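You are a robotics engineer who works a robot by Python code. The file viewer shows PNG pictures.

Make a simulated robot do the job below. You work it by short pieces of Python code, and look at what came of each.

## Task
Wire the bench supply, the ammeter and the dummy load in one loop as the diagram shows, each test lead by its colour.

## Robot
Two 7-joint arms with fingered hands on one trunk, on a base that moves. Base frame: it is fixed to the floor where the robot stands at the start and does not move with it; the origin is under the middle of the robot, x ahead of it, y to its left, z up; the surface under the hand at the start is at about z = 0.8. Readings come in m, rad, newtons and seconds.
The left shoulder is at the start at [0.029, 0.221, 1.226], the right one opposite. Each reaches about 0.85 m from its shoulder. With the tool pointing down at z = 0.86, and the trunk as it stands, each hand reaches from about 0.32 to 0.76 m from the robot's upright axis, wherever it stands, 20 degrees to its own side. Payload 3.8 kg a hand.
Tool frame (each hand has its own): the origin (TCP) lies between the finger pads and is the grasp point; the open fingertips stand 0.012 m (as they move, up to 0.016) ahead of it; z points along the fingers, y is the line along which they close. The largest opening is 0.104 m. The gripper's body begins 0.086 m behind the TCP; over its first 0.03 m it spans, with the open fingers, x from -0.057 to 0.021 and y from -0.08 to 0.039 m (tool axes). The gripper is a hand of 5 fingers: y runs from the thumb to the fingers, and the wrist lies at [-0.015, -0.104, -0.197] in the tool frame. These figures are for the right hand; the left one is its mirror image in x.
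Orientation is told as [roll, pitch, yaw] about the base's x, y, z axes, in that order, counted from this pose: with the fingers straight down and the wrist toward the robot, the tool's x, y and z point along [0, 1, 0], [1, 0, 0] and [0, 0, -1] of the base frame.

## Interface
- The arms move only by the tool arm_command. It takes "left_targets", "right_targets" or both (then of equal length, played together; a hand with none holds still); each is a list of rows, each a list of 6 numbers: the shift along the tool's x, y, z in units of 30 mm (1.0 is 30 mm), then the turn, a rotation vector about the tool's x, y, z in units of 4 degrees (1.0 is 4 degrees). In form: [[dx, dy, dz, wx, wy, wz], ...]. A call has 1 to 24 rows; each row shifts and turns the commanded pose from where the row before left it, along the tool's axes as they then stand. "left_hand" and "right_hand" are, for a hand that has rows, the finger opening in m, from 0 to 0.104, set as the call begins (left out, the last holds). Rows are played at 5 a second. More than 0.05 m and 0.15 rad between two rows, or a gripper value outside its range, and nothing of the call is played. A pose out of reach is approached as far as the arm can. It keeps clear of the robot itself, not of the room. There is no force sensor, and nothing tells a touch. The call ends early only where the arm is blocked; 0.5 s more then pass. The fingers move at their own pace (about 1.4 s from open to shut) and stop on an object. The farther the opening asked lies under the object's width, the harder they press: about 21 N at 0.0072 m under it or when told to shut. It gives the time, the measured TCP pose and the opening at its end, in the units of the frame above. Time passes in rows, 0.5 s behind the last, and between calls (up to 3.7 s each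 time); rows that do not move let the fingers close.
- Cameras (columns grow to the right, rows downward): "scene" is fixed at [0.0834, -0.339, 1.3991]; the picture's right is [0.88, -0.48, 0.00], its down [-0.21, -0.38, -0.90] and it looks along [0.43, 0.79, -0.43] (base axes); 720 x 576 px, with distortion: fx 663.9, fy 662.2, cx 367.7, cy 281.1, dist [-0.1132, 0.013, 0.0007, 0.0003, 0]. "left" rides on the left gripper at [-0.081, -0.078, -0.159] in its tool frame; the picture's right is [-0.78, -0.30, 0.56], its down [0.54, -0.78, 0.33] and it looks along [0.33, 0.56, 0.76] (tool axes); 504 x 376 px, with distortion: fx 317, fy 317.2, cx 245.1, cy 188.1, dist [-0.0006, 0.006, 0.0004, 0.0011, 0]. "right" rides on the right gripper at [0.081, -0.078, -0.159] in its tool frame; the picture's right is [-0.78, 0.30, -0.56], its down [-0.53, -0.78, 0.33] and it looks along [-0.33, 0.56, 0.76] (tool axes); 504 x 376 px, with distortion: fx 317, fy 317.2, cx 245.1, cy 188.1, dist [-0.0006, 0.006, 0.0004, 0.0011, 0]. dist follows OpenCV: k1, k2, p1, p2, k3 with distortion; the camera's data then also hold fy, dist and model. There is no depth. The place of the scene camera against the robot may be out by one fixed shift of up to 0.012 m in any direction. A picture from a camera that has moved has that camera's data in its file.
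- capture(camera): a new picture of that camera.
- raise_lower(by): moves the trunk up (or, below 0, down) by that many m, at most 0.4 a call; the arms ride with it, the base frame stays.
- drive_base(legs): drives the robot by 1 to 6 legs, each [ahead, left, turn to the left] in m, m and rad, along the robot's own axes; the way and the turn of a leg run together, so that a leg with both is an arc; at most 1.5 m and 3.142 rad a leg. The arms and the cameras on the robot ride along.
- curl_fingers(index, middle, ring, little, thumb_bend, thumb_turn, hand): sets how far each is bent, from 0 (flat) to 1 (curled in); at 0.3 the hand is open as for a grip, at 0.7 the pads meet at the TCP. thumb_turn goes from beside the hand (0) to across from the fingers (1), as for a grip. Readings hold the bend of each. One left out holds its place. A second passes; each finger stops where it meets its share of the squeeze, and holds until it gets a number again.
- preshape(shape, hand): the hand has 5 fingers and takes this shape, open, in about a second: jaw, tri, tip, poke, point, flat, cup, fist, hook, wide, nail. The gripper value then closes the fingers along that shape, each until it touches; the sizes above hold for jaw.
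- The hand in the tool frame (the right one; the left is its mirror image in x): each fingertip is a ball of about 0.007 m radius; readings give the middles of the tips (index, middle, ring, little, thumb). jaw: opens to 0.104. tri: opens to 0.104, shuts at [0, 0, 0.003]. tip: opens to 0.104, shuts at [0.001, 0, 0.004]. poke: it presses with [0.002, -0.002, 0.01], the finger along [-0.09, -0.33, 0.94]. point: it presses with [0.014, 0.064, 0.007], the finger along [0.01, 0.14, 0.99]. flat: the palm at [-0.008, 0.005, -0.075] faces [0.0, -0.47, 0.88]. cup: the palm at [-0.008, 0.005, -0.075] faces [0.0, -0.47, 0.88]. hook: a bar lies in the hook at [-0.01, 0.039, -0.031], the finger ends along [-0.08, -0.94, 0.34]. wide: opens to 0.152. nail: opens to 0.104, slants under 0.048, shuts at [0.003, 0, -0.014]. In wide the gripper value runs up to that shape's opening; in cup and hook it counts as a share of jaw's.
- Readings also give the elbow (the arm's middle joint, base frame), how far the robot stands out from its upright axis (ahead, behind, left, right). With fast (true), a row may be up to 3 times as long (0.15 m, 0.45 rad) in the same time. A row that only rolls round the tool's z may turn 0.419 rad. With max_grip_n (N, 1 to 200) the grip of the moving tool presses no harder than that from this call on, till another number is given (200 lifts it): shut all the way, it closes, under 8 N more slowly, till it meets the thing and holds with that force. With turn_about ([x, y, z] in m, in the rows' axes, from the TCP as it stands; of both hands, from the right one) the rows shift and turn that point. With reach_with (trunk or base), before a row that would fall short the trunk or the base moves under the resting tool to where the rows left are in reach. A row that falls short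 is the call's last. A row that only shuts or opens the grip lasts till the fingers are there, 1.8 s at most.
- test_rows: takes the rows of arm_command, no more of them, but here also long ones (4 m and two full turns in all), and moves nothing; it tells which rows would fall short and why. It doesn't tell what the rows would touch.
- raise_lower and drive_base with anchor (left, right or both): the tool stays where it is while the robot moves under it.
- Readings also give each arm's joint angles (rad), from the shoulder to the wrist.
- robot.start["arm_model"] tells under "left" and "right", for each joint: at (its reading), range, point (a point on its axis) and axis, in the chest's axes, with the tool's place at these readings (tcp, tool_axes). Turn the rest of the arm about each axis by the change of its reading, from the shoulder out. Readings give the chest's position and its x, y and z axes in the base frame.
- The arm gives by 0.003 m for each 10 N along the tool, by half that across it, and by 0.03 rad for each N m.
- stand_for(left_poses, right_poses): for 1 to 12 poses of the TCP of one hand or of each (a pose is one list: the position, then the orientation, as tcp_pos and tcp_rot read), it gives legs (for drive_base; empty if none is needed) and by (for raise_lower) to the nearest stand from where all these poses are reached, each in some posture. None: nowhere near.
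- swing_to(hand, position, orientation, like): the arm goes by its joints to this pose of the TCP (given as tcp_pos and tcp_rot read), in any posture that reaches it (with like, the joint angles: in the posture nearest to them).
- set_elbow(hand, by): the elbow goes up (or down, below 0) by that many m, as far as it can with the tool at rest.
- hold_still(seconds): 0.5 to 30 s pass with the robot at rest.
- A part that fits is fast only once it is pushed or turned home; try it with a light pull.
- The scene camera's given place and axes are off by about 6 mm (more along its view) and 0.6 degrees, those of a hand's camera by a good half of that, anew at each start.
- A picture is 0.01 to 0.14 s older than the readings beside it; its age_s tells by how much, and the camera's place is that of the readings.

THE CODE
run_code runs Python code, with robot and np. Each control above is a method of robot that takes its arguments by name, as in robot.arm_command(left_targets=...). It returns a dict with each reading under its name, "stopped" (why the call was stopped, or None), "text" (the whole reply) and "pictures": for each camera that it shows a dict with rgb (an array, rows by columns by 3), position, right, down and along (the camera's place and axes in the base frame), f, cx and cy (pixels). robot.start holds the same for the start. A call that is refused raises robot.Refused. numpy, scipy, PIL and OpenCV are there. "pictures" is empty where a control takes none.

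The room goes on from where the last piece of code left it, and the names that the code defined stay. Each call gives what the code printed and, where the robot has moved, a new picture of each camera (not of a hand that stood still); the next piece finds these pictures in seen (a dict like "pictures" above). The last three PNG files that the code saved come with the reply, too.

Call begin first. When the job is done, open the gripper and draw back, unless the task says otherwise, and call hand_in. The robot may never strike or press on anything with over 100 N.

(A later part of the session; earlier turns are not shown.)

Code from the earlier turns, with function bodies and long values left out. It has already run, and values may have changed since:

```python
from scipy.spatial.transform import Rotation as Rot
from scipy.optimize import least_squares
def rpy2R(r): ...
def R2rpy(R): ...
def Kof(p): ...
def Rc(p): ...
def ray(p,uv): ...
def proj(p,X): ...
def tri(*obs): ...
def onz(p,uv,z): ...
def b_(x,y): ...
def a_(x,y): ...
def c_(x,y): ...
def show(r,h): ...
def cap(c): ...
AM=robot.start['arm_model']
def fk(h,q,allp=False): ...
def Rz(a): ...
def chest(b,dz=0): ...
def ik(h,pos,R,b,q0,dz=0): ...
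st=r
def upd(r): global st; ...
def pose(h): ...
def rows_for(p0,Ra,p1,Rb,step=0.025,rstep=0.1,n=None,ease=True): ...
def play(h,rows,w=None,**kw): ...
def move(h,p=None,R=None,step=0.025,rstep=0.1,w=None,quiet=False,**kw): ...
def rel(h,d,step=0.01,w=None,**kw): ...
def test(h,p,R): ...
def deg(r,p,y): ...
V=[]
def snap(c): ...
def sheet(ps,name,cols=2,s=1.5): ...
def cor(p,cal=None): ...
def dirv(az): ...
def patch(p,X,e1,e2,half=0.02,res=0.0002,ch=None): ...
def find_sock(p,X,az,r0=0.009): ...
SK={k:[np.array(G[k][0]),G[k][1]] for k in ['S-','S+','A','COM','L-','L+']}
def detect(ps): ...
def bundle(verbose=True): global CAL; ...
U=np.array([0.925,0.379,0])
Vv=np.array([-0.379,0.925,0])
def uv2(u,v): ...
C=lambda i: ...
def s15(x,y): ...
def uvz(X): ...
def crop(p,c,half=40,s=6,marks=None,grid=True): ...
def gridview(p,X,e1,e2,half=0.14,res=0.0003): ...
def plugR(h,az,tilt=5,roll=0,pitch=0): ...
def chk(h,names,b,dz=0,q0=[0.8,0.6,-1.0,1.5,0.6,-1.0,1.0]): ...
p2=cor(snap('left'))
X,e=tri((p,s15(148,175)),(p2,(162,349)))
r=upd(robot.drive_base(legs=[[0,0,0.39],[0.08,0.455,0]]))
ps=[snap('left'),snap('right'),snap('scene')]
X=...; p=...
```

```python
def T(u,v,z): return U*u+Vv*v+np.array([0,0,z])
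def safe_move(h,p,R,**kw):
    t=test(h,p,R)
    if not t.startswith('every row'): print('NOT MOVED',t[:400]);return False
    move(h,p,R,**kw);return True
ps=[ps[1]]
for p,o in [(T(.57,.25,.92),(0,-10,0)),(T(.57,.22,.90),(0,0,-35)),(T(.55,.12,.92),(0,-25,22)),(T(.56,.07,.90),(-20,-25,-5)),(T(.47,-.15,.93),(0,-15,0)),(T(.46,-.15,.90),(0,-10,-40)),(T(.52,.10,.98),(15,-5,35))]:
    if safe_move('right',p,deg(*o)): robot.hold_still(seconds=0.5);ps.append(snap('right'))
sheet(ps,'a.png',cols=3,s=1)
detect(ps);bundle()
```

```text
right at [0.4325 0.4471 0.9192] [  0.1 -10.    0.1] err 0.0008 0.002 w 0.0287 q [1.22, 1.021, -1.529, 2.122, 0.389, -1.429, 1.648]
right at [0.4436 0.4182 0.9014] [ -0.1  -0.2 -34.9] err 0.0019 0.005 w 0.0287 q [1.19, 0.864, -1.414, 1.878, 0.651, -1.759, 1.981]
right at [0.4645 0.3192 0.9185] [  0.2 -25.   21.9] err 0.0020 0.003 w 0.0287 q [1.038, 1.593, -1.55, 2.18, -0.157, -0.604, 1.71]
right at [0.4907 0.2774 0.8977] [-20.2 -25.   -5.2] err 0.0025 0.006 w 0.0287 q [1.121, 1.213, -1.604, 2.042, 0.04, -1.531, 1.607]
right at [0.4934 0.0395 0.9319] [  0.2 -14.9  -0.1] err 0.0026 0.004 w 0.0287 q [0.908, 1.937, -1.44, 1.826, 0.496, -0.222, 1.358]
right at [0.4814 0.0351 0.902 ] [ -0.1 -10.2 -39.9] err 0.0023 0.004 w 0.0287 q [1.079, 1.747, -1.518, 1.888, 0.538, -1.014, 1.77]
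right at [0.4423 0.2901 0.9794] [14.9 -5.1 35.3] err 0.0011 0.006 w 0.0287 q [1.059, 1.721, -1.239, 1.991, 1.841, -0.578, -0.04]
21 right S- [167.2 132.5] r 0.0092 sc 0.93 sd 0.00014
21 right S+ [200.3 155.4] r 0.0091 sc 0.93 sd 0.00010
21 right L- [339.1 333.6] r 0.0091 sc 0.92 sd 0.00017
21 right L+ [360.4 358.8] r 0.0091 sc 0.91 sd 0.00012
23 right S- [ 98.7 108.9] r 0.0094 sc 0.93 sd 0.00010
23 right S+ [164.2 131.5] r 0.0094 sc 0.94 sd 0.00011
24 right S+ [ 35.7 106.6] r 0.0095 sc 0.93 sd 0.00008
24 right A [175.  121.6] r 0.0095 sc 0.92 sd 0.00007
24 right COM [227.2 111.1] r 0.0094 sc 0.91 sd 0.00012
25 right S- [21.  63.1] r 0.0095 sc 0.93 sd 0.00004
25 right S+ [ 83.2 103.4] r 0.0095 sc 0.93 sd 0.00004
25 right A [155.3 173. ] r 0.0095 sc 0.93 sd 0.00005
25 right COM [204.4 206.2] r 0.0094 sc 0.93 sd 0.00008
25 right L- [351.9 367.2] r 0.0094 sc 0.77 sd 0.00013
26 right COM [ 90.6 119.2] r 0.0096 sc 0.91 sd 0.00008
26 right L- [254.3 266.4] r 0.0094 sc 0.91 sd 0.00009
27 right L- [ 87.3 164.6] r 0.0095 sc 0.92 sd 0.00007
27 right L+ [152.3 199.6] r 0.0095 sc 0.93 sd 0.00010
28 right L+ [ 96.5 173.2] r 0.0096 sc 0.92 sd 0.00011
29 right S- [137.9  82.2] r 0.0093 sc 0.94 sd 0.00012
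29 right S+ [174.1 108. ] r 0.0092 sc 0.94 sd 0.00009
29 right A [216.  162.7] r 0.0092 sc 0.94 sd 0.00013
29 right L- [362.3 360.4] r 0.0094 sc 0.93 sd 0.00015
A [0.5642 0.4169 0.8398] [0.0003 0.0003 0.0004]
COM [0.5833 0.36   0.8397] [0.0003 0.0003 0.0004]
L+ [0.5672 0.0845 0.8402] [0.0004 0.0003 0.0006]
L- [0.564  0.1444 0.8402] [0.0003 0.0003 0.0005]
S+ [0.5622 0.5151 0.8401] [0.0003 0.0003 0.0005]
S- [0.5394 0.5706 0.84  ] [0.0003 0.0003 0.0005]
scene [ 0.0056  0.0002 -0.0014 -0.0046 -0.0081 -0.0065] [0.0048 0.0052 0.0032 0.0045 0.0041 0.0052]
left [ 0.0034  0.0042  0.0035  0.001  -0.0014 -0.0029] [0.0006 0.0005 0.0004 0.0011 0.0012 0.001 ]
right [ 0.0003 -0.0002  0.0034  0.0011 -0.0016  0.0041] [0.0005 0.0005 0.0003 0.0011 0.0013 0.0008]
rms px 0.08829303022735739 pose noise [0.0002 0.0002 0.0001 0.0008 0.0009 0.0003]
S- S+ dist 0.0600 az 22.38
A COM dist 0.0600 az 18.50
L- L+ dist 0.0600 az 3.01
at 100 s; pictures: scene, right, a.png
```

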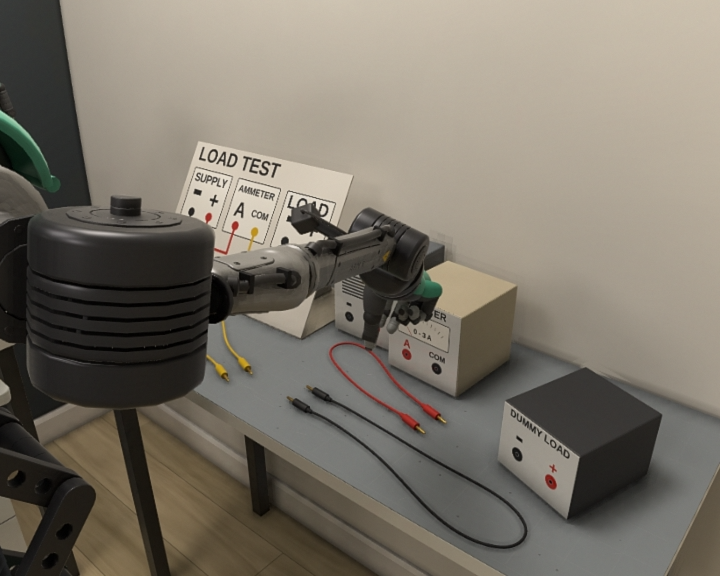

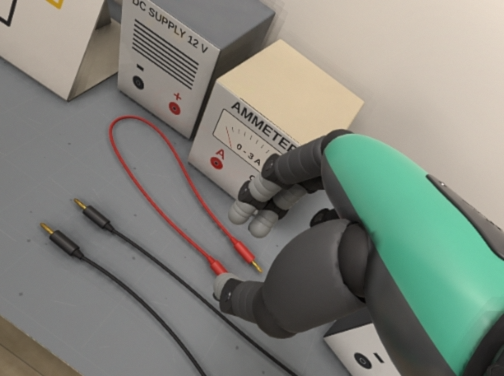

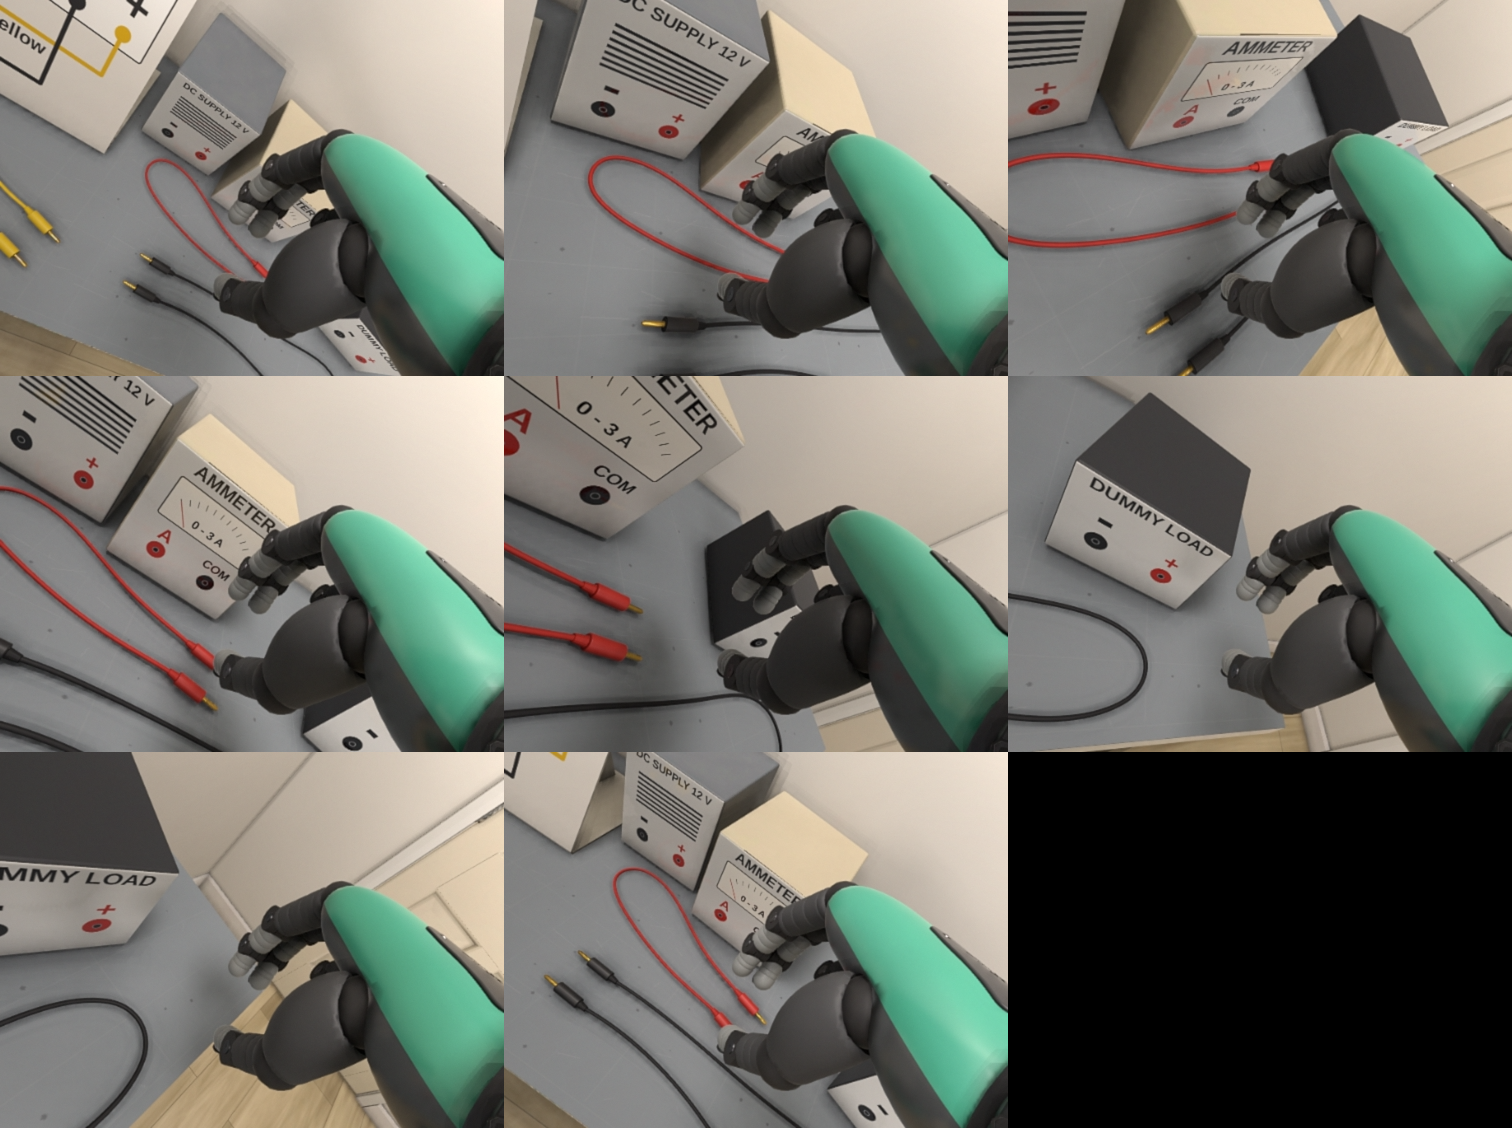

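```python
SK['S-'][1]=SK['S+'][1]=22.4;SK['A'][1]=SK['COM'][1]=18.5;SK['L-'][1]=SK['L+'][1]=3.0
ZP=0.8057
def plug_on_table(i,uvtip,uvback):
    t=onz(C(i),uvtip,ZP);b=onz(C(i),uvback,ZP);d=t-b;return t,np.degrees(np.arctan2(d[1],d[0])),np.linalg.norm(d)
print(plug_on_table(3,(297,280),(354.3,281.2)),plug_on_table(3,(296.3,333.5),(357,340.7)))
def camtool(h):
    p=cor([v for v in V if v['cam']==h][-1]);raw=[v for v in V if v['cam']==h and 'tcp' in v][-1];p=cor(raw)
    return raw['R'].T@(p['position']-raw['tcp']),raw['R'].T@Rc(p)
CT={h:camtool(h) for h in ['left','right']};print(CT)
def lookpose(h,X,R,dist,px=(370,170)):
    c,Rct=CT[h];d=np.array([(px[0]-245)/317,(px[1]-188)/317,1]);d=R@Rct@d/np.linalg.norm(d)
    cam=np.array(X)-d*dist;return cam-R@c,cam
def plugpts(tip,d,n=16):
    d=np.array(d,float);e1=np.cross(d,[0,0,1.]);e1/=np.linalg.norm(e1);e2=np.cross(d,e1);out=[tip]
    for s,r_ in [(0.018,0.0057),(0.046,0.0057)]:
        out+=[tip-d*s+r_*(np.cos(a)*e1+np.sin(a)*e2) for a in np.arange(n)*2*np.pi/n]
    return np.array(out)
def graspose(h,tip,az,back=0.035,tilt=5,z=0.8122):
    R=plugR(h,az,tilt);c=tip-dirv(az)*back
    p=c-R[:,2]*(z-c[2])/(-R[2,2])*1.0
    p=p+dirv(az)*(0.0025*np.sin(np.radians(tilt)))
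    return p,R
tip,az,_=plug_on_table(3,(297,280),(354.3,281.2))
gp,gR=graspose('right',tip,az);print(gp,np.degrees(R2rpy(gR)))
safe_move('right',gp+[0,0,0.07],gR,w=0.024);move('right',gp+[0,0,0.025],gR,step=0.015)
for o in [(0,-20,-20),(0,-30,-30),(-15,-30,-20),(-20,-35,-10)]:
    p,cam=lookpose('left',gp,deg(*o),0.30);print(o,uvz(p),uvz(cam),test('left',p,deg(*o))[:150])
p=snap('right');sheet([crop(p,proj(cor(p),tip-dirv(az)*0.02),70,6,proj(cor(p),plugpts(tip,dirv(az))))],'a.png',1,1)
```

```text
(array([0.4073, 0.4559, 0.8057]), np.float64(108.93862975668772), np.float64(0.04628373490561788)) (array([0.3694, 0.4428, 0.8057]), np.float64(109.05398076955777), np.float64(0.04608212591902103))
{'left': (array([-0.0803, -0.0828, -0.1552]), array([[-0.7771,  0.5328,  0.3352],
       [-0.2928, -0.7774,  0.5568],
       [ 0.5572,  0.3345,  0.76  ]])), 'right': (array([ 0.0808, -0.0764, -0.1563]), array([[-0.7791, -0.5297, -0.3353],
       [ 0.2924, -0.7802,  0.553 ],
       [-0.5545,  0.3327,  0.7628]]))}
[0.4188 0.4225 0.8122] [ 5.     -0.     18.9386]
right at [0.4191 0.4229 0.8813] [ 5.3  0.1 18.9] err 0.0010 0.005 w 0.0239 q [0.974, 1.215, -1.297, 2.082, 0.639, -0.976, 1.197]
right at [0.4189 0.4235 0.8363] [ 5.  -0.1 19.2] err 0.0013 0.005 w 0.0239 q [0.894, 1.166, -1.326, 2.009, 0.52, -0.908, 1.244]
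(0, -20, -20) [0.5368 0.3508 0.9   ] [0.386  0.3795 1.0175] left hand would fall short: row 1, 2, 3, 4, 5, 6, 7, 8, 9, 10 (row 1: joint 4 at its end (1 is at the shoulder); short by 0.011 m and 0.017 rad; anoth
(0, -30, -30) [0.5491 0.3619 0.8834] [0.3943 0.4309 0.9764] left hand would fall short: row 1, 2, 3, 4, 5, 6, 7, 8, 9, 10 (row 1: joint 4 at its end (1 is at the shoulder); short by 0.011 m and 0.017 rad; anoth
(-15, -30, -20) [0.5534 0.3714 0.862 ] [0.4121 0.4494 0.9684] left hand would fall short: row 1, 2, 3, 4, 5, 6, 7, 8, 10 (row 1: joint 4 at its end (1 is at the shoulder); short by 0.011 m and 0.017 rad; another 
(-20, -35, -10) [0.5343 0.3756 0.8461] [0.381  0.446  0.9406] left hand would fall short: row 1, 2, 3, 4, 5, 6, 7, 8, 9, 10, 11, 12, 13 (row 1: joint 4 at its end (1 is at the shoulder); short by 0.011 m and 0.01
at 103 s; pictures: scene, right, a.png
```

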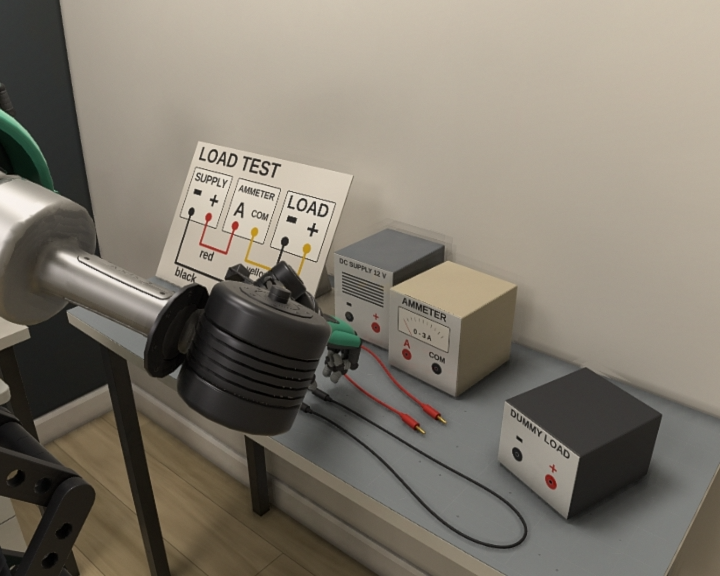

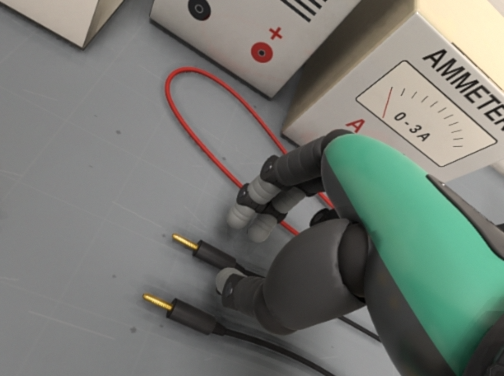

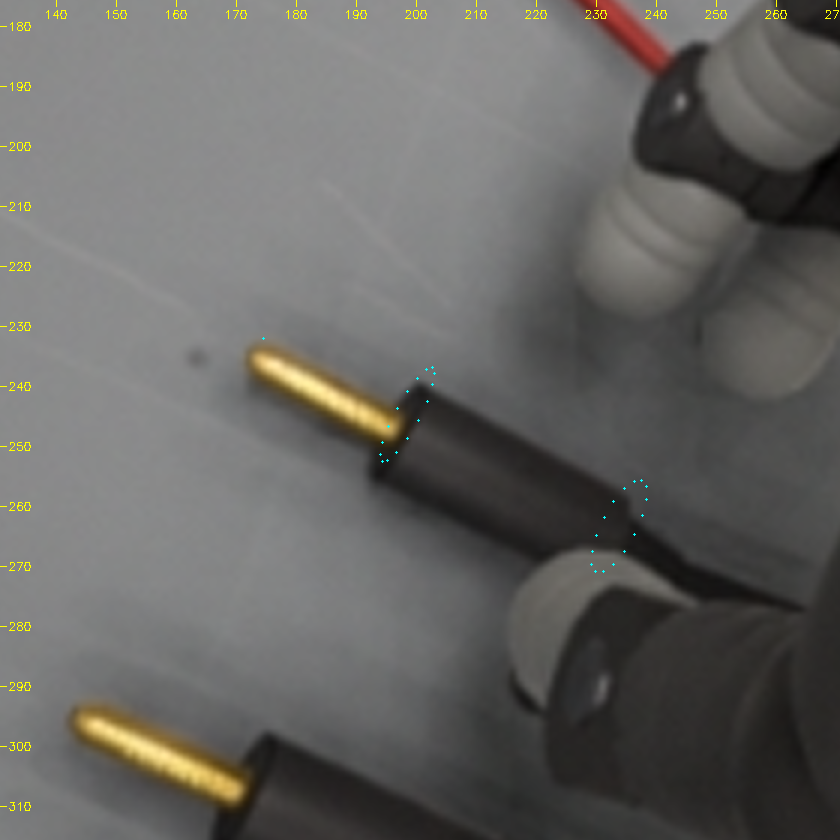

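```python
def still(c,t=0.5):
    upd(robot.hold_still(seconds=t));return snap(c)
def sockres(p):
    for k,(X,az) in SK.items():
        f=find_sock(p,X,az)
        if f is not None: print(p['cam'],k,(f[0]-proj(cor(p),X)).round(2))
sockres(p)
for i in range(2):
    p=still('right');sockres(p);print(p['position'],p['along'],p['tcp'],np.degrees(R2rpy(p['R'])))
sheet([crop(p,proj(cor(p),tip-dirv(az)*0.02),70,6,proj(cor(p),plugpts(tip,dirv(az))))]+[crop(V[i],proj(C(i),tip-dirv(az)*0.02),70,6,proj(C(i),plugpts(tip,dirv(az)))) for i in (23,24,11)],'a.png',2,1)
```

```text
right S+ [-1.47  1.3 ]
right S+ [-1.25  1.14]
[0.32   0.4599 1.0026] [ 0.6146 -0.0715 -0.7857] [0.4188 0.4235 0.8366] [ 4.9847 -0.0573 19.1941]
right S+ [-1.19  1.18]
[0.32   0.4598 1.0027] [ 0.6147 -0.0715 -0.7856] [0.4188 0.4235 0.8367] [ 4.9847 -0.0573 19.1941]
at 104 s; pictures: scene, a.png
```

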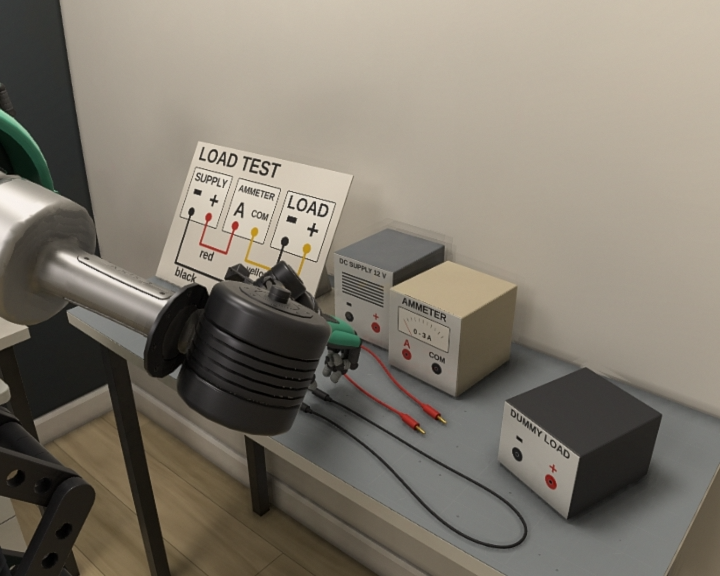

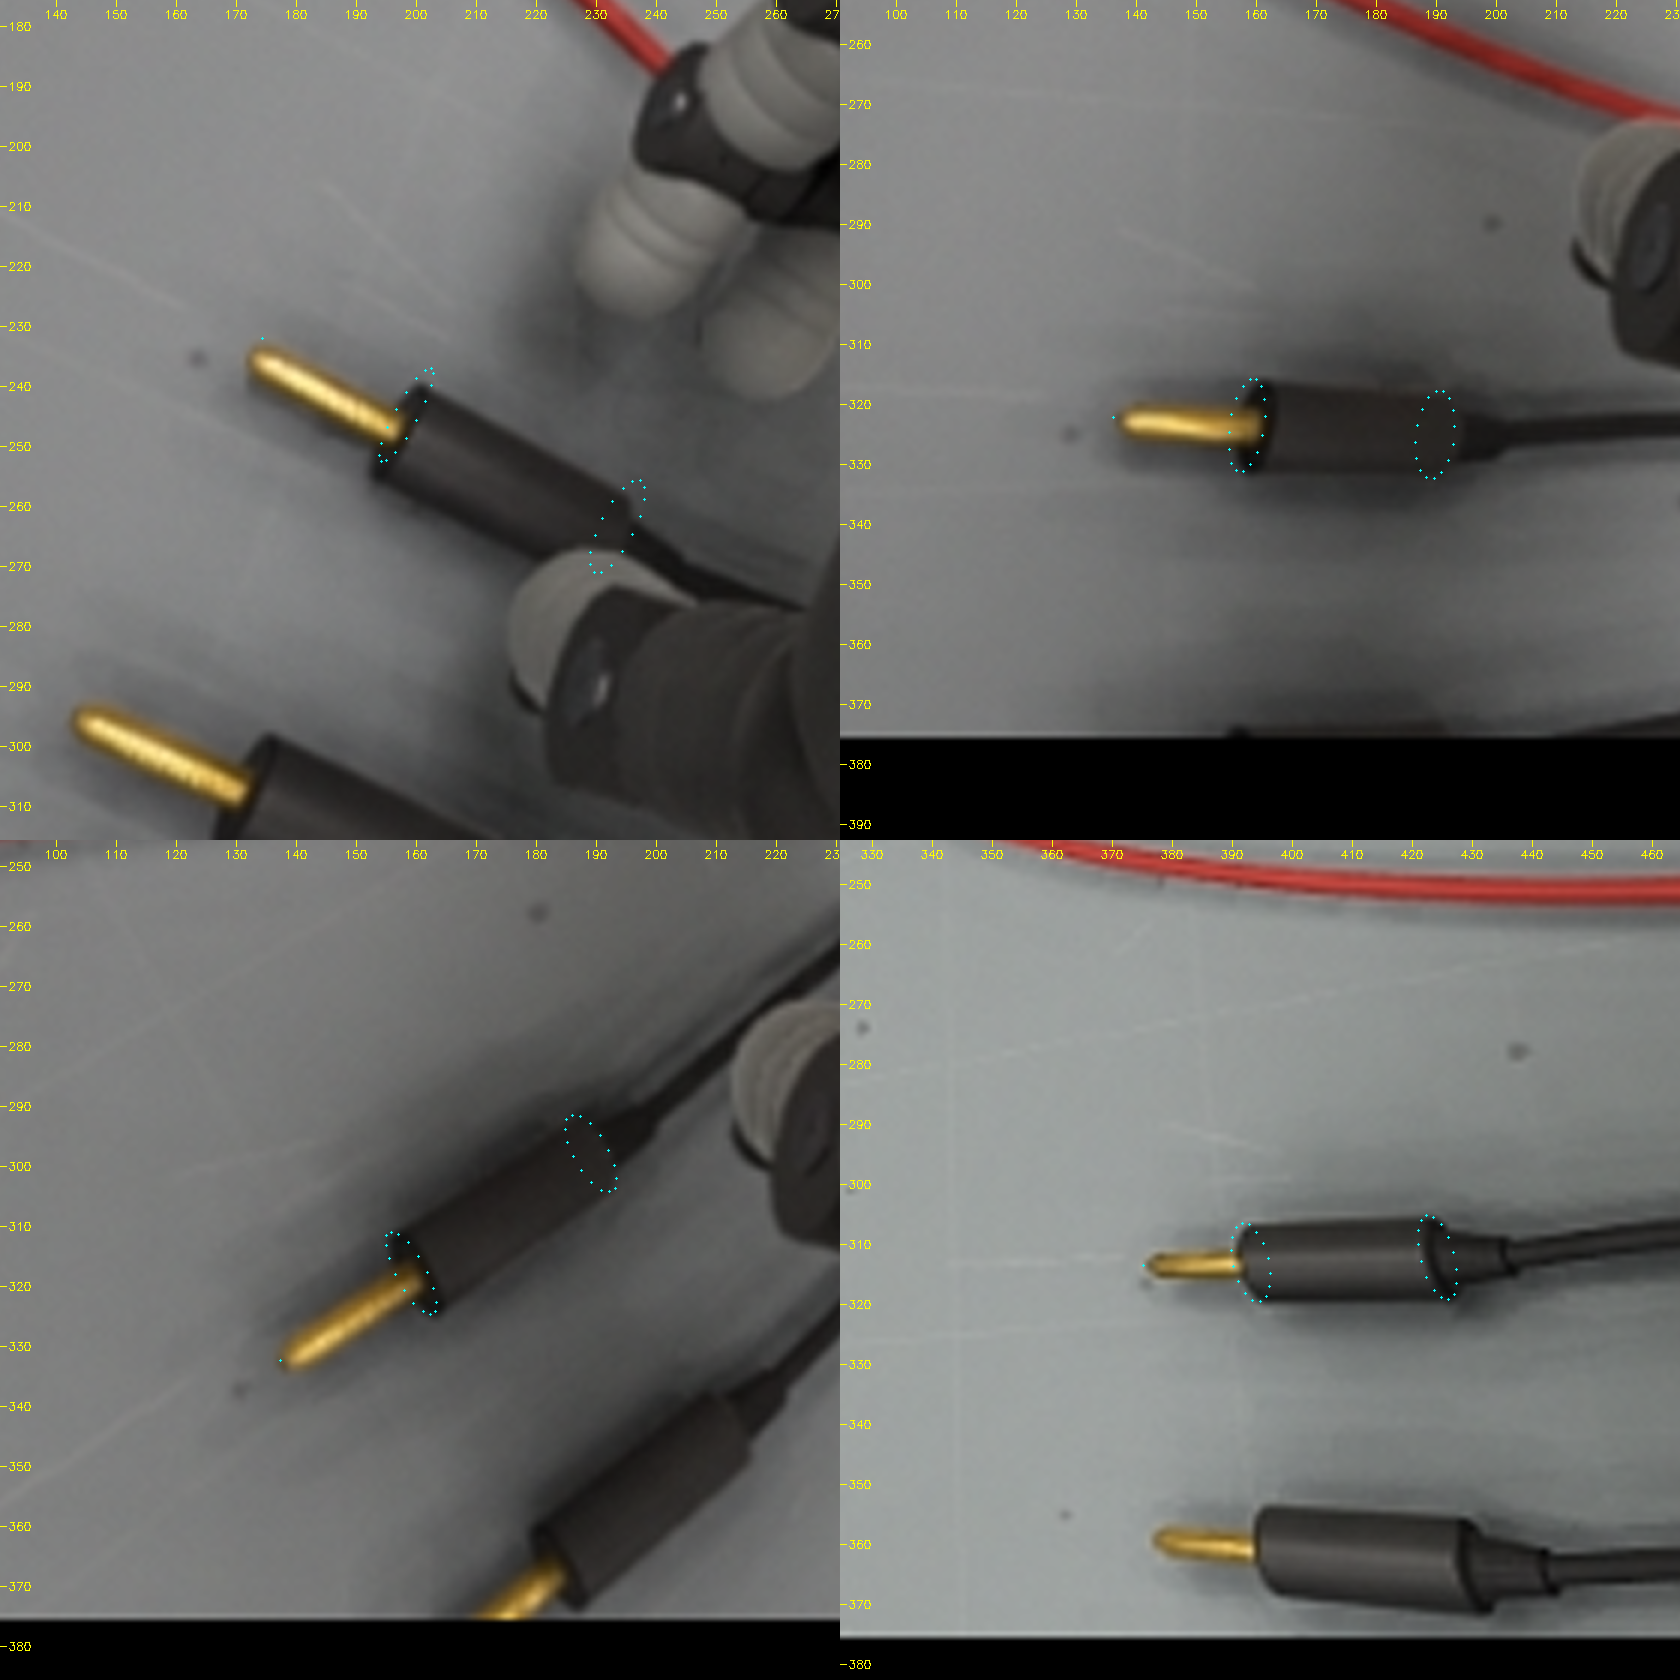

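```python
tip,az,L=plug_on_table(p['id'],(172.4,234.8),(196.8,247.7));print(tip,az,L)
tip=tip+dirv(109)*0.0003;az=109
gp,gR=graspose('right',tip,az);print(gp)
safe_move('left',T(0.48,0.72,1.05),deg(0,-10,10))
o=(-10,-30,-25);lp,cam=lookpose('left',gp,deg(*o),0.33);print(uvz(lp),uvz(cam))
safe_move('left',lp,deg(*o))
rel('right',np.r_[(gp-pose('right')[0])[:2],-0.020],step=0.008)
pl=still('left');pr=snap('right');print(pose('right')[0],st['right_fingertips'])
def both(X,ps,half=50,s=8,marks=None,name='a.png'):
    sheet([crop(p,proj(cor(p),X),half,s,None if marks is None else np.atleast_2d(proj(cor(p),marks))) for p in ps],name,2,1)
both(gp,[pl,pr])
```

```text
[0.4051 0.4555 0.8057] 108.72275126411067 0.01822376016151183
[0.4165 0.4223 0.8122]
NOT MOVED left hand would fall short: row 5, 8 (row 5: joint 4 at its end (1 is at the shoulder); short by 0.01 m and 0.017 rad; another posture of the arm reaches the last pose; with reach_with the robot looks for a place from which the rows are in reach)
left fingertips at the last pose, as now bent (base frame): [[0.195, 0.844, 1.05], [0.191, 0.862, 1.05], [0.15, 0.871, 1.103], [0.146, 0.882, 1.11], [0.1
[0.5409 0.3904 0.8859] [0.3975 0.4689 0.9889]
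NOT MOVED left hand would fall short: row 1, 2, 3, 4, 5, 6, 7, 8, 10 (row 1: joint 4 at its end (1 is at the shoulder); short by 0.01 m and 0.017 rad; another posture of the arm reaches the last pose; with reach_with the robot looks for a place from which the rows are in reach)
left fingertips at the last pose, as now bent (base frame): [[0.367, 0.55, 0.896], [0.376, 0.565, 0.893], [0.339, 0.611, 0.927], [0
right moved [-0.0029 -0.003  -0.0188] asked [-0.0023 -0.0012 -0.02  ] w 0.0239
[0.4159 0.4203 0.8181] [[0.0092, 0.0191, 0.0043], [-0.0087, 0.0187, 0.005], [-0.0248, -0.0081, -0.0553], [-0.0353, -0.0076, -0.0614], [-0.0001, -0.0204, 0.0029]]
at 105 s; pictures: scene, right, a.png
```

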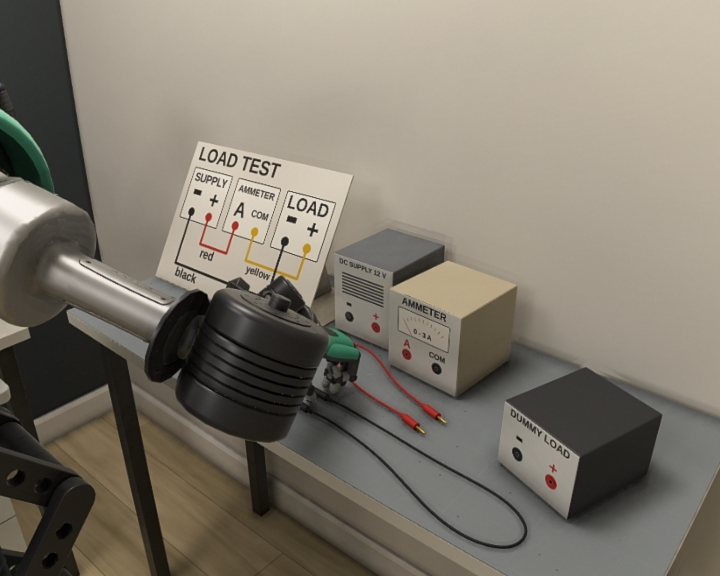

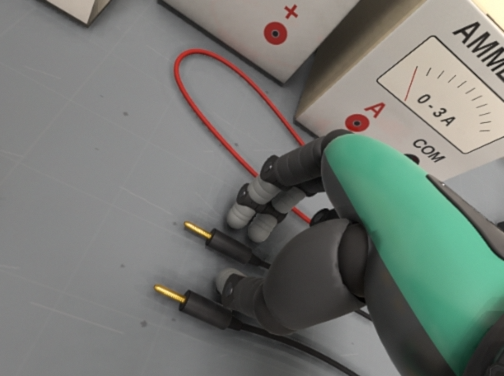

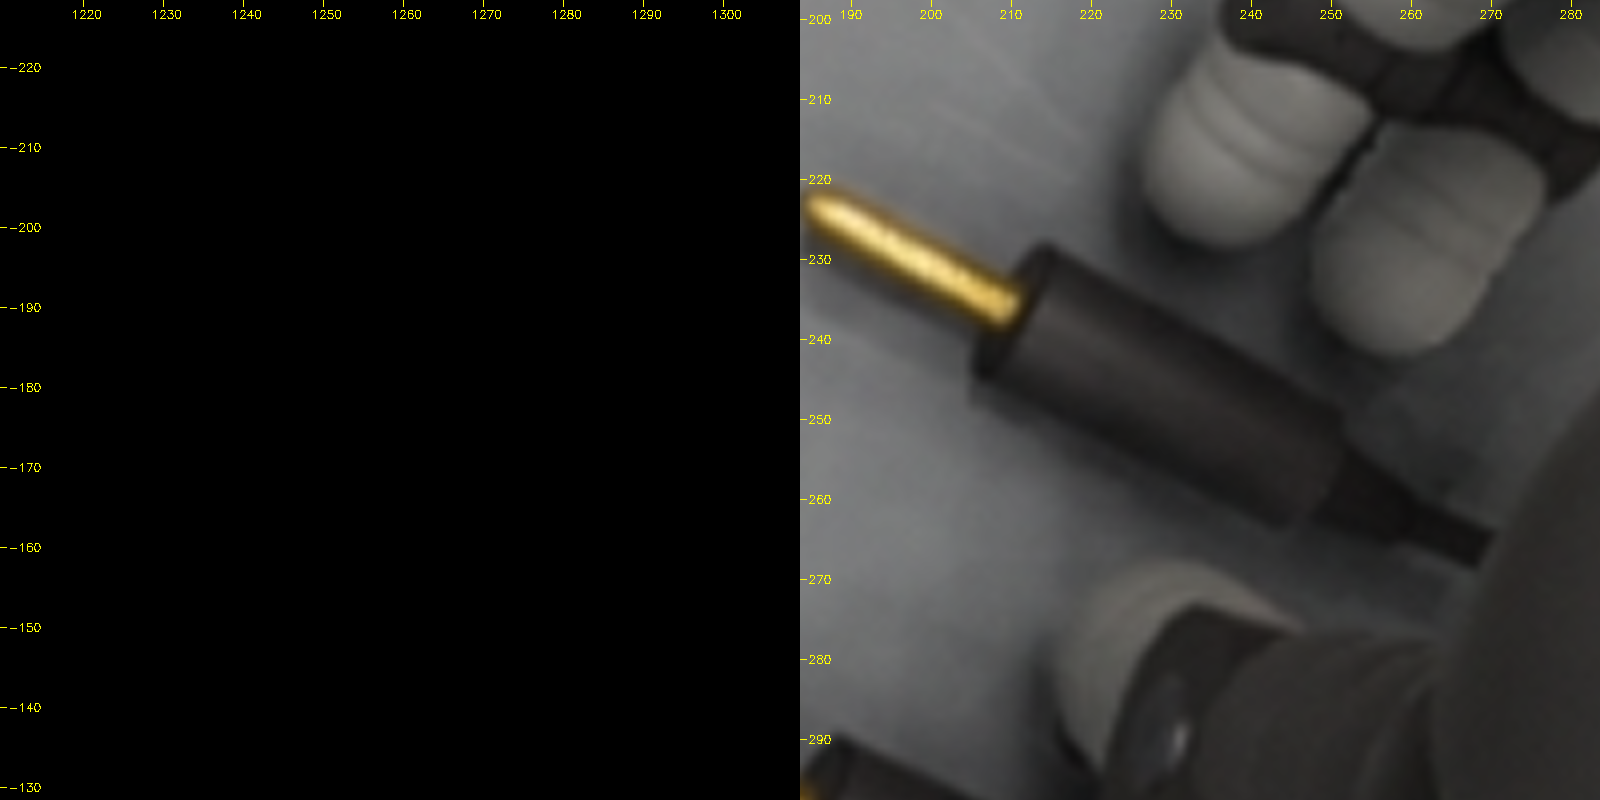

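```python
print(uvz(pose('left')[0]))
safe_move('left',T(0.52,0.84,1.10),deg(0,-5,30))
safe_move('left',T(0.56,0.62,0.98),deg(-5,-20,0))
safe_move('left',lp+Vv*0.02,deg(*o))
pl=still('left');pr=snap('right');print(pose('right')[0])
both(gp,[pl,pr])
```

```text
[0.3749 0.8408 1.1502]
left at [0.1623 0.9757 1.1001] [-0.1 -4.8 30.3] err 0.0017 0.006 w 0.0306 q [-0.827, 1.461, 1.131, 2.192, 1.199, -1.223, 0.696]
left at [0.2835 0.7843 0.9803] [ -5.  -20.2  -0.1] err 0.0015 0.004 w 0.0306 q [-0.949, 1.988, 0.665, 2.238, 0.328, -0.471, 1.524]
NOT MOVED left hand would fall short: row 15, 16, 17, 18, 19, 20 (row 15: joint 1, 2 at its end (1 is at the shoulder); short by 0.009 m and 0.017 rad; another posture of the arm reaches the last pose; with reach_with the robot looks for a place from which the rows are in reach)
left fingertips at the last pose, as now bent (base frame): [[0.359, 0.569, 0.894], [0.368, 0.584, 0.892], [0.331, 0.63, 0.925], [
[0.4163 0.42   0.819 ]
at 110 s; pictures: scene, left, a.png
```

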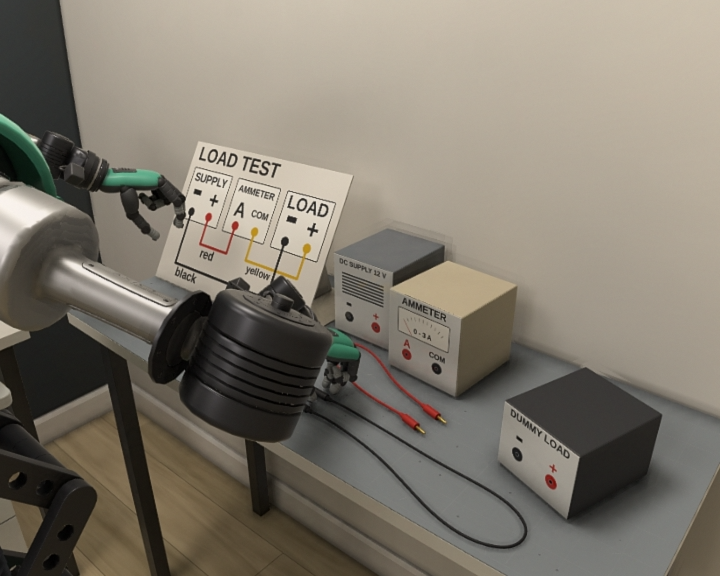

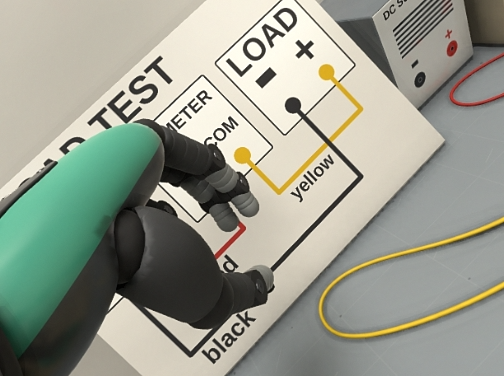

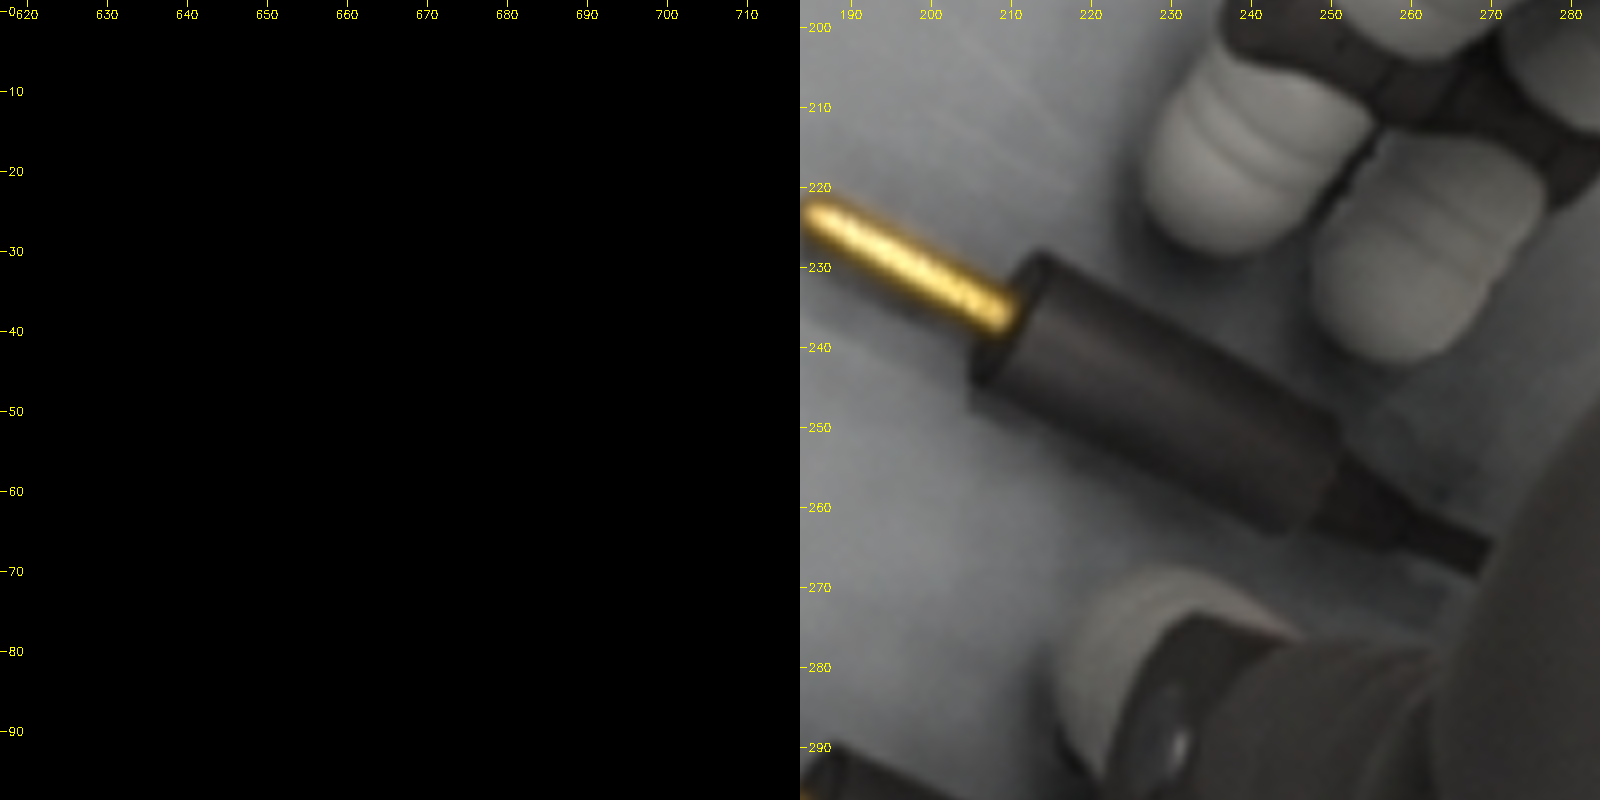

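```python
def chestnow(): 
    R=np.array(st['chest axes']).T;u,s,vt=np.linalg.svd(R);return np.array(st['chest position']),u@vt
def handpts(h,p,R):
    m=1 if h=='right' else -1
    L=np.array([[0,0,0.005],[-0.02*m,0.04,-0.04],[-0.02*m,0.02,-0.09],[0,-0.035,-0.06],[-0.015*m,-0.05,-0.135],[-0.015*m,-0.104,-0.197],[0.088*m,-0.087,-0.175],[0.05*m,-0.08,-0.165]])
    return p+L@R.T
def armpts(h,q):
    cp,cr=chestnow();p,R,P=fk(h,q,True);p=cr@p+cp;R=cr@R;P=P@cr.T+cp
    return p,R,np.vstack([handpts(h,p,R)]+[P[3]*(1-t)+P[5]*t for t in (0,.25,.5,.75,1)])
def envclear(X):
    u,v,z=uvz(X);d=[z-0.8, 0.87-u]
    ds=(0.649+(z-0.803)*0.57-u)*0.87;d.append(np.linalg.norm([max(ds,0),max(0.38-v,0),max(z-1.066,0)]))
    for lo,hi in [((0.715,0.23,.8),(0.87,0.36,0.952)),((0.675,0.07,.8),(0.84,0.215,0.945)),((0.545,-0.18,.8),(0.72,-0.0,0.905))]:
        d.append(np.linalg.norm(np.maximum(np.maximum(np.array(lo)-[u,v,z],np.array([u,v,z])-hi),0)))
    return min(d)
def observer(h,X,viewdir,dist,others,clear=0.11,n=6,wdir=10,envc=0.06):
    # viewdir: from target to camera (table frame)
    vd=T(*viewdir);vd/=np.linalg.norm(vd);q0=np.array(st[h+'_joint angles']);c,Rct=CT[h]
    rg=np.array(AM[h]['range']);cp,cr=chestnow()
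    lo,hi=((280,60),(450,300)) if h=='left' else ((50,60),(200,300))
    def f(q,info=False):
        p,R,pts=armpts(h,q);cam=p+R@c;v=np.array(X)-cam;D=np.linalg.norm(v);vc=(R@Rct).T@v;px=np.array([245,188])+317*vc[:2]/max(vc[2],0.02)
        e=[envclear(x) for x in pts];dd=np.linalg.norm(pts[:,None]-others[None],axis=2).min(1)
        loc=(pts-cp)@cr;body=np.hypot(loc[:,0]-0.0,loc[:,1])
        if info: return dict(p=p,R=R,cam=cam,D=D,px=px,env=min(e),oth=dd.min(),dir=uvz(-v/D),q=q)
        return np.r_[(np.maximum(np.array(lo)-px,0)+np.maximum(px-hi,0))/15,(D-dist)*40,(-v/D-vd)*wdir,np.maximum(envc-np.array(e),0)*300,np.maximum(clear-dd,0)*300,np.maximum(0.27-body,0)*100,(q-q0)*0.25,np.maximum(abs(q-rg.mean(1))-((rg[:,1]-rg[:,0])/2-0.3),0)*6]
    rs=np.random.RandomState(0);sols=[]
    for k in range(n):
        s0=q0 if k==0 else np.array([0.5,0.7,-0.5,1.8,0.5,-1,0.7])+rs.randn(7)*0.5
        s=least_squares(f,np.clip(s0,rg[:,0]+.1,rg[:,1]-.1),bounds=(rg[:,0]+.08,rg[:,1]-.08),max_nfev=60);sols.append((s.cost,s.x))
    sols.sort(key=lambda a:a[0]);o=f(sols[0][1],True)
    print('cost %.2f'%sols[0][0],'tcp',uvz(o['p']).round(3),'rpy',np.degrees(R2rpy(o['R'])).round(0),'cam',uvz(o['cam']).round(3),'D %.3f'%o['D'],'px',o['px'].round(0),'env %.3f oth %.3f'%(o['env'],o['oth']),'dir',o['dir'].round(2),'q',o['q'].round(2))
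    return o
def curpts(h): return armpts(h,np.array(st[h+'_joint angles']))[2]
ob=observer('left',gp,(-0.3,0.75,0.55),0.30,curpts('right'))
print(test('left',ob['p'],ob['R'])[:300])
```

```text
cost 0.24 tcp [0.557 0.354 0.862] rpy [-70.  -5.  28.] cam [0.453 0.463 0.983] D 0.301 px [334. 300.] env 0.060 oth 0.127 dir [-0.31  0.76  0.57] q [ 0.15  0.15 -0.59  1.6   0.86 -0.3   0.58]
left hand would fall short: row 10, 11, 12, 13, 14, 15, 16, 17, 18, 19, 20 (row 10: joint 1, 7 at its end (1 is at the shoulder); short by 0.012 m and 0.052 rad; another posture of the arm reaches the last pose; with reach_with the robot looks for a place from which the rows are in reach)
left finge
at 110 s; pictures: scene
```

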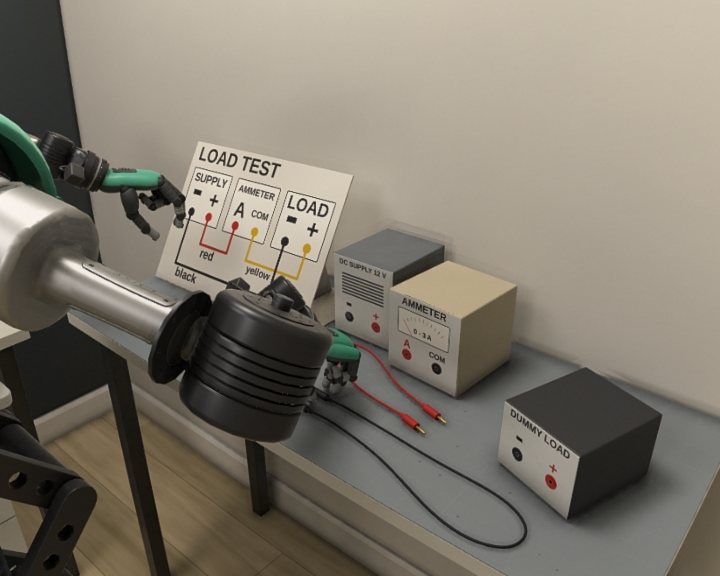

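```python
print(uvz(np.array(st['left_elbow'])))
r=upd(robot.set_elbow(hand='left',by=-0.25));print(st['left_joint angles'],uvz(np.array(st['left_elbow'])),pose('right')[0])
ob=observer('left',gp,(-0.3,0.75,0.55),0.30,curpts('right'))
print(test('left',ob['p'],ob['R'])[:300])
def pathclear(h,p1,R1,others):
    p0,Ra=pose(h);rv=Rot.from_matrix(Ra.T@R1).as_rotvec();e=[];d=[]
    for t in np.linspace(0,1,15):
        pts=handpts(h,p0+(p1-p0)*t,Ra@Rot.from_rotvec(rv*t).as_matrix());e.append(min(envclear(x) for x in pts));d.append(np.linalg.norm(pts[:,None]-others[None],axis=2).min())
    return round(min(e),3),round(min(d),3)
print(pathclear('left',ob['p'],ob['R'],curpts('right')))
```

```text
[0.2328 0.9422 1.2687]
[-1.098, 1.916, 0.848, 2.243, 0.442, -0.504, 1.346] [0.2242 0.9495 1.2431] [0.4148 0.4206 0.8174]
cost 0.24 tcp [0.557 0.355 0.862] rpy [-70.  -5.  28.] cam [0.452 0.463 0.983] D 0.301 px [335. 300.] env 0.060 oth 0.128 dir [-0.31  0.76  0.57] q [ 0.18  0.22 -0.66  1.63  0.72 -0.27  0.79]
left hand would fall short: row 10, 11, 12, 13, 14, 15, 16, 17, 18, 19, 20 (row 10: joint 1, 7 at its end (1 is at the shoulder); short by 0.011 m and 0.052 rad; another posture of the arm reaches the last pose; with reach_with the robot looks for a place from which the rows are in reach)
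left finge
(np.float64(0.06), np.float64(0.128))
at 111 s; pictures: scene
```

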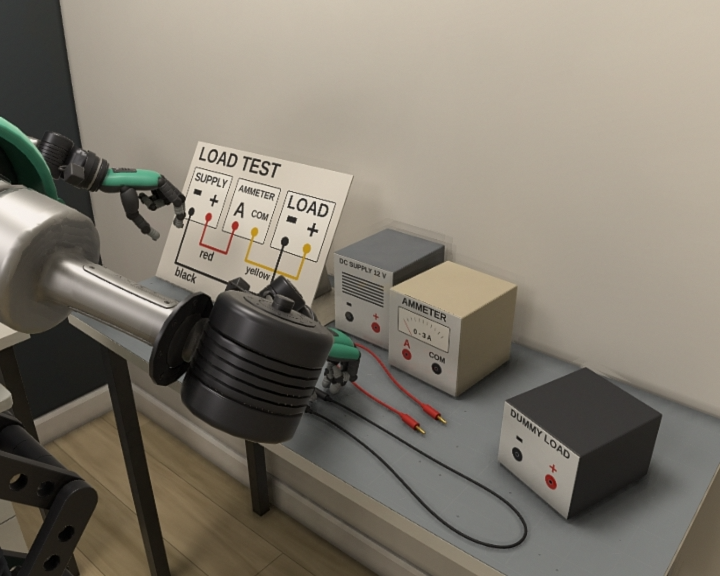

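```python
rel('right',[0,0,0.03],step=0.015)
safe_move('left',T(0.50,0.66,1.10),deg(-5,-20,10))
b=st['robot x, y, heading']
pp=T(0.50,0.64,1.10);RR=deg(-30,-15,25)
q,e,mg,P=ik('left',pp,RR,b,np.array([0.5,0.5,-0.7,2.0,0.7,-0.8,0.7]));print(q,e,mg,uvz(P[3]),uvz(P[5]))
q0=np.array(st['left_joint angles'])
print([ (round(min(envclear(x) for x in armpts('left',q0+(q-q0)*t)[2]),3),uvz(armpts('left',q0+(q-q0)*t)[0]).round(2)) for t in np.linspace(0,1,7)])
```

```text
right moved [ 0.0014 -0.0006  0.0312] asked [0.   0.   0.03] w 0.0239
NOT MOVED left hand would fall short: row 19 (row 19: joint 4 at its end (1 is at the shoulder); short by 0.007 m and 0.017 rad; the last pose is in reach with the trunk moved by 0.05 m; with reach_with the robot looks for a place from which the rows are in reach)
left fingertips at the last pose, as now bent (base frame): [[0.235, 0.795, 1.105], [0.232, 0.813, 1.104], [0.183, 0.825, 1.148], [0.178, 0.836, 
[-0.0507  1.2314  0.2074  2.5033  0.9968 -0.9418  1.0812] 0.0008204546922380123 0.010000000000000231 [0.1228 0.9589 1.1323] [0.3524 0.7446 1.2309]
[(np.float64(0.163), array([0.56, 0.62, 0.98])), (np.float64(0.173), array([0.56, 0.66, 1.  ])), (np.float64(0.188), array([0.56, 0.69, 1.03])), (np.float64(0.206), array([0.54, 0.7 , 1.04])), (np.float64(0.225), array([0.53, 0.7 , 1.06])), (np.float64(0.247), array([0.52, 0.67, 1.07])), (np.float64(0.274), array([0.5 , 0.64, 1.1 ]))]
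at 112 s; pictures: scene, right
```

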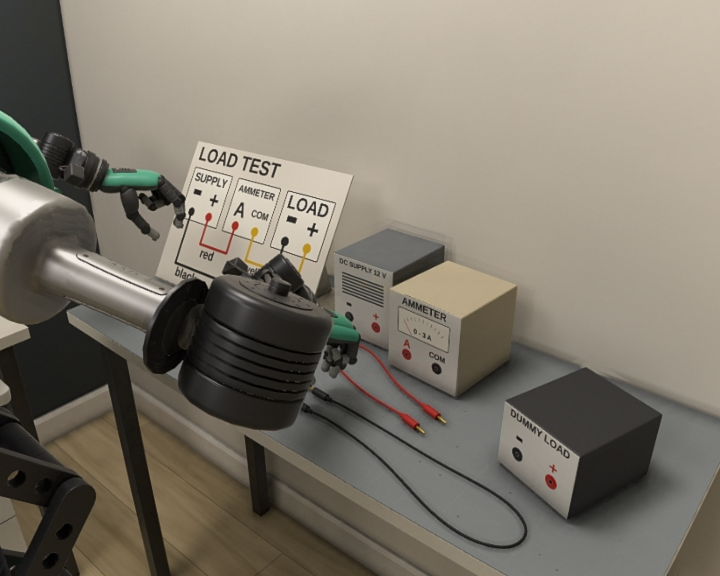

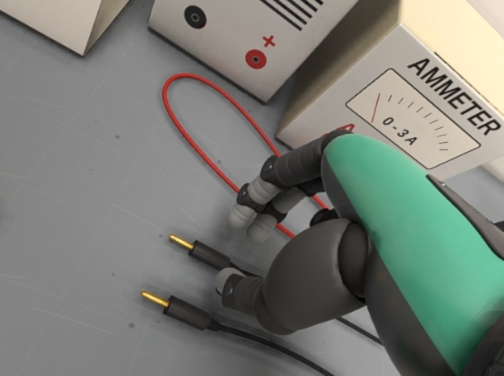

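```python
q=np.array([0.25,0.55,-0.45,1.95,0.8,-0.55,0.7]);pp,RR,pts=armpts('left',q);print(uvz(pp),np.degrees(R2rpy(RR)))
ok=True
for t in np.linspace(0,1,7):
    a=armpts('left',q0+(q-q0)*t);e=min(envclear(x) for x in a[2]);d=np.linalg.norm(a[2][:,None]-curpts('right')[None],axis=2).min();print(round(e,3),round(d,3),uvz(a[0]).round(2));ok&=e>0.1 and d>0.15
if ok:
    try: r=upd(robot.swing_to(hand='left',position=[float(x) for x in pp],orientation=[float(x) for x in R2rpy(RR)],like=[float(x) for x in q]));print(st['left_joint angles'],uvz(pose('left')[0]))
    except robot.Refused as ex: print('refused',ex)
print(test('left',ob['p'],ob['R'])[:300],pathclear('left',ob['p'],ob['R'],curpts('right')))
```

```text
[0.593  0.496  0.9644] [-52.6025 -17.7592  23.8468]
0.163 0.316 [0.56 0.62 0.98]
0.149 0.384 [0.57 0.73 0.98]
0.148 0.433 [0.57 0.8  0.96]
0.13 0.448 [0.56 0.81 0.93]
0.105 0.423 [0.57 0.75 0.91]
0.1 0.362 [0.59 0.64 0.91]
0.109 0.238 [0.59 0.5  0.96]
left hand would fall short: row 10, 11, 12, 13, 14, 15, 16, 17, 18, 19, 20 (row 10: joint 1, 7 at its end (1 is at the shoulder); short by 0.015 m and 0.052 rad; another posture of the arm reaches the last pose; with reach_with the robot looks for a place from which the rows are in reach)
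left finge (np.float64(0.06), np.float64(0.121))
at 112 s; pictures: scene
```

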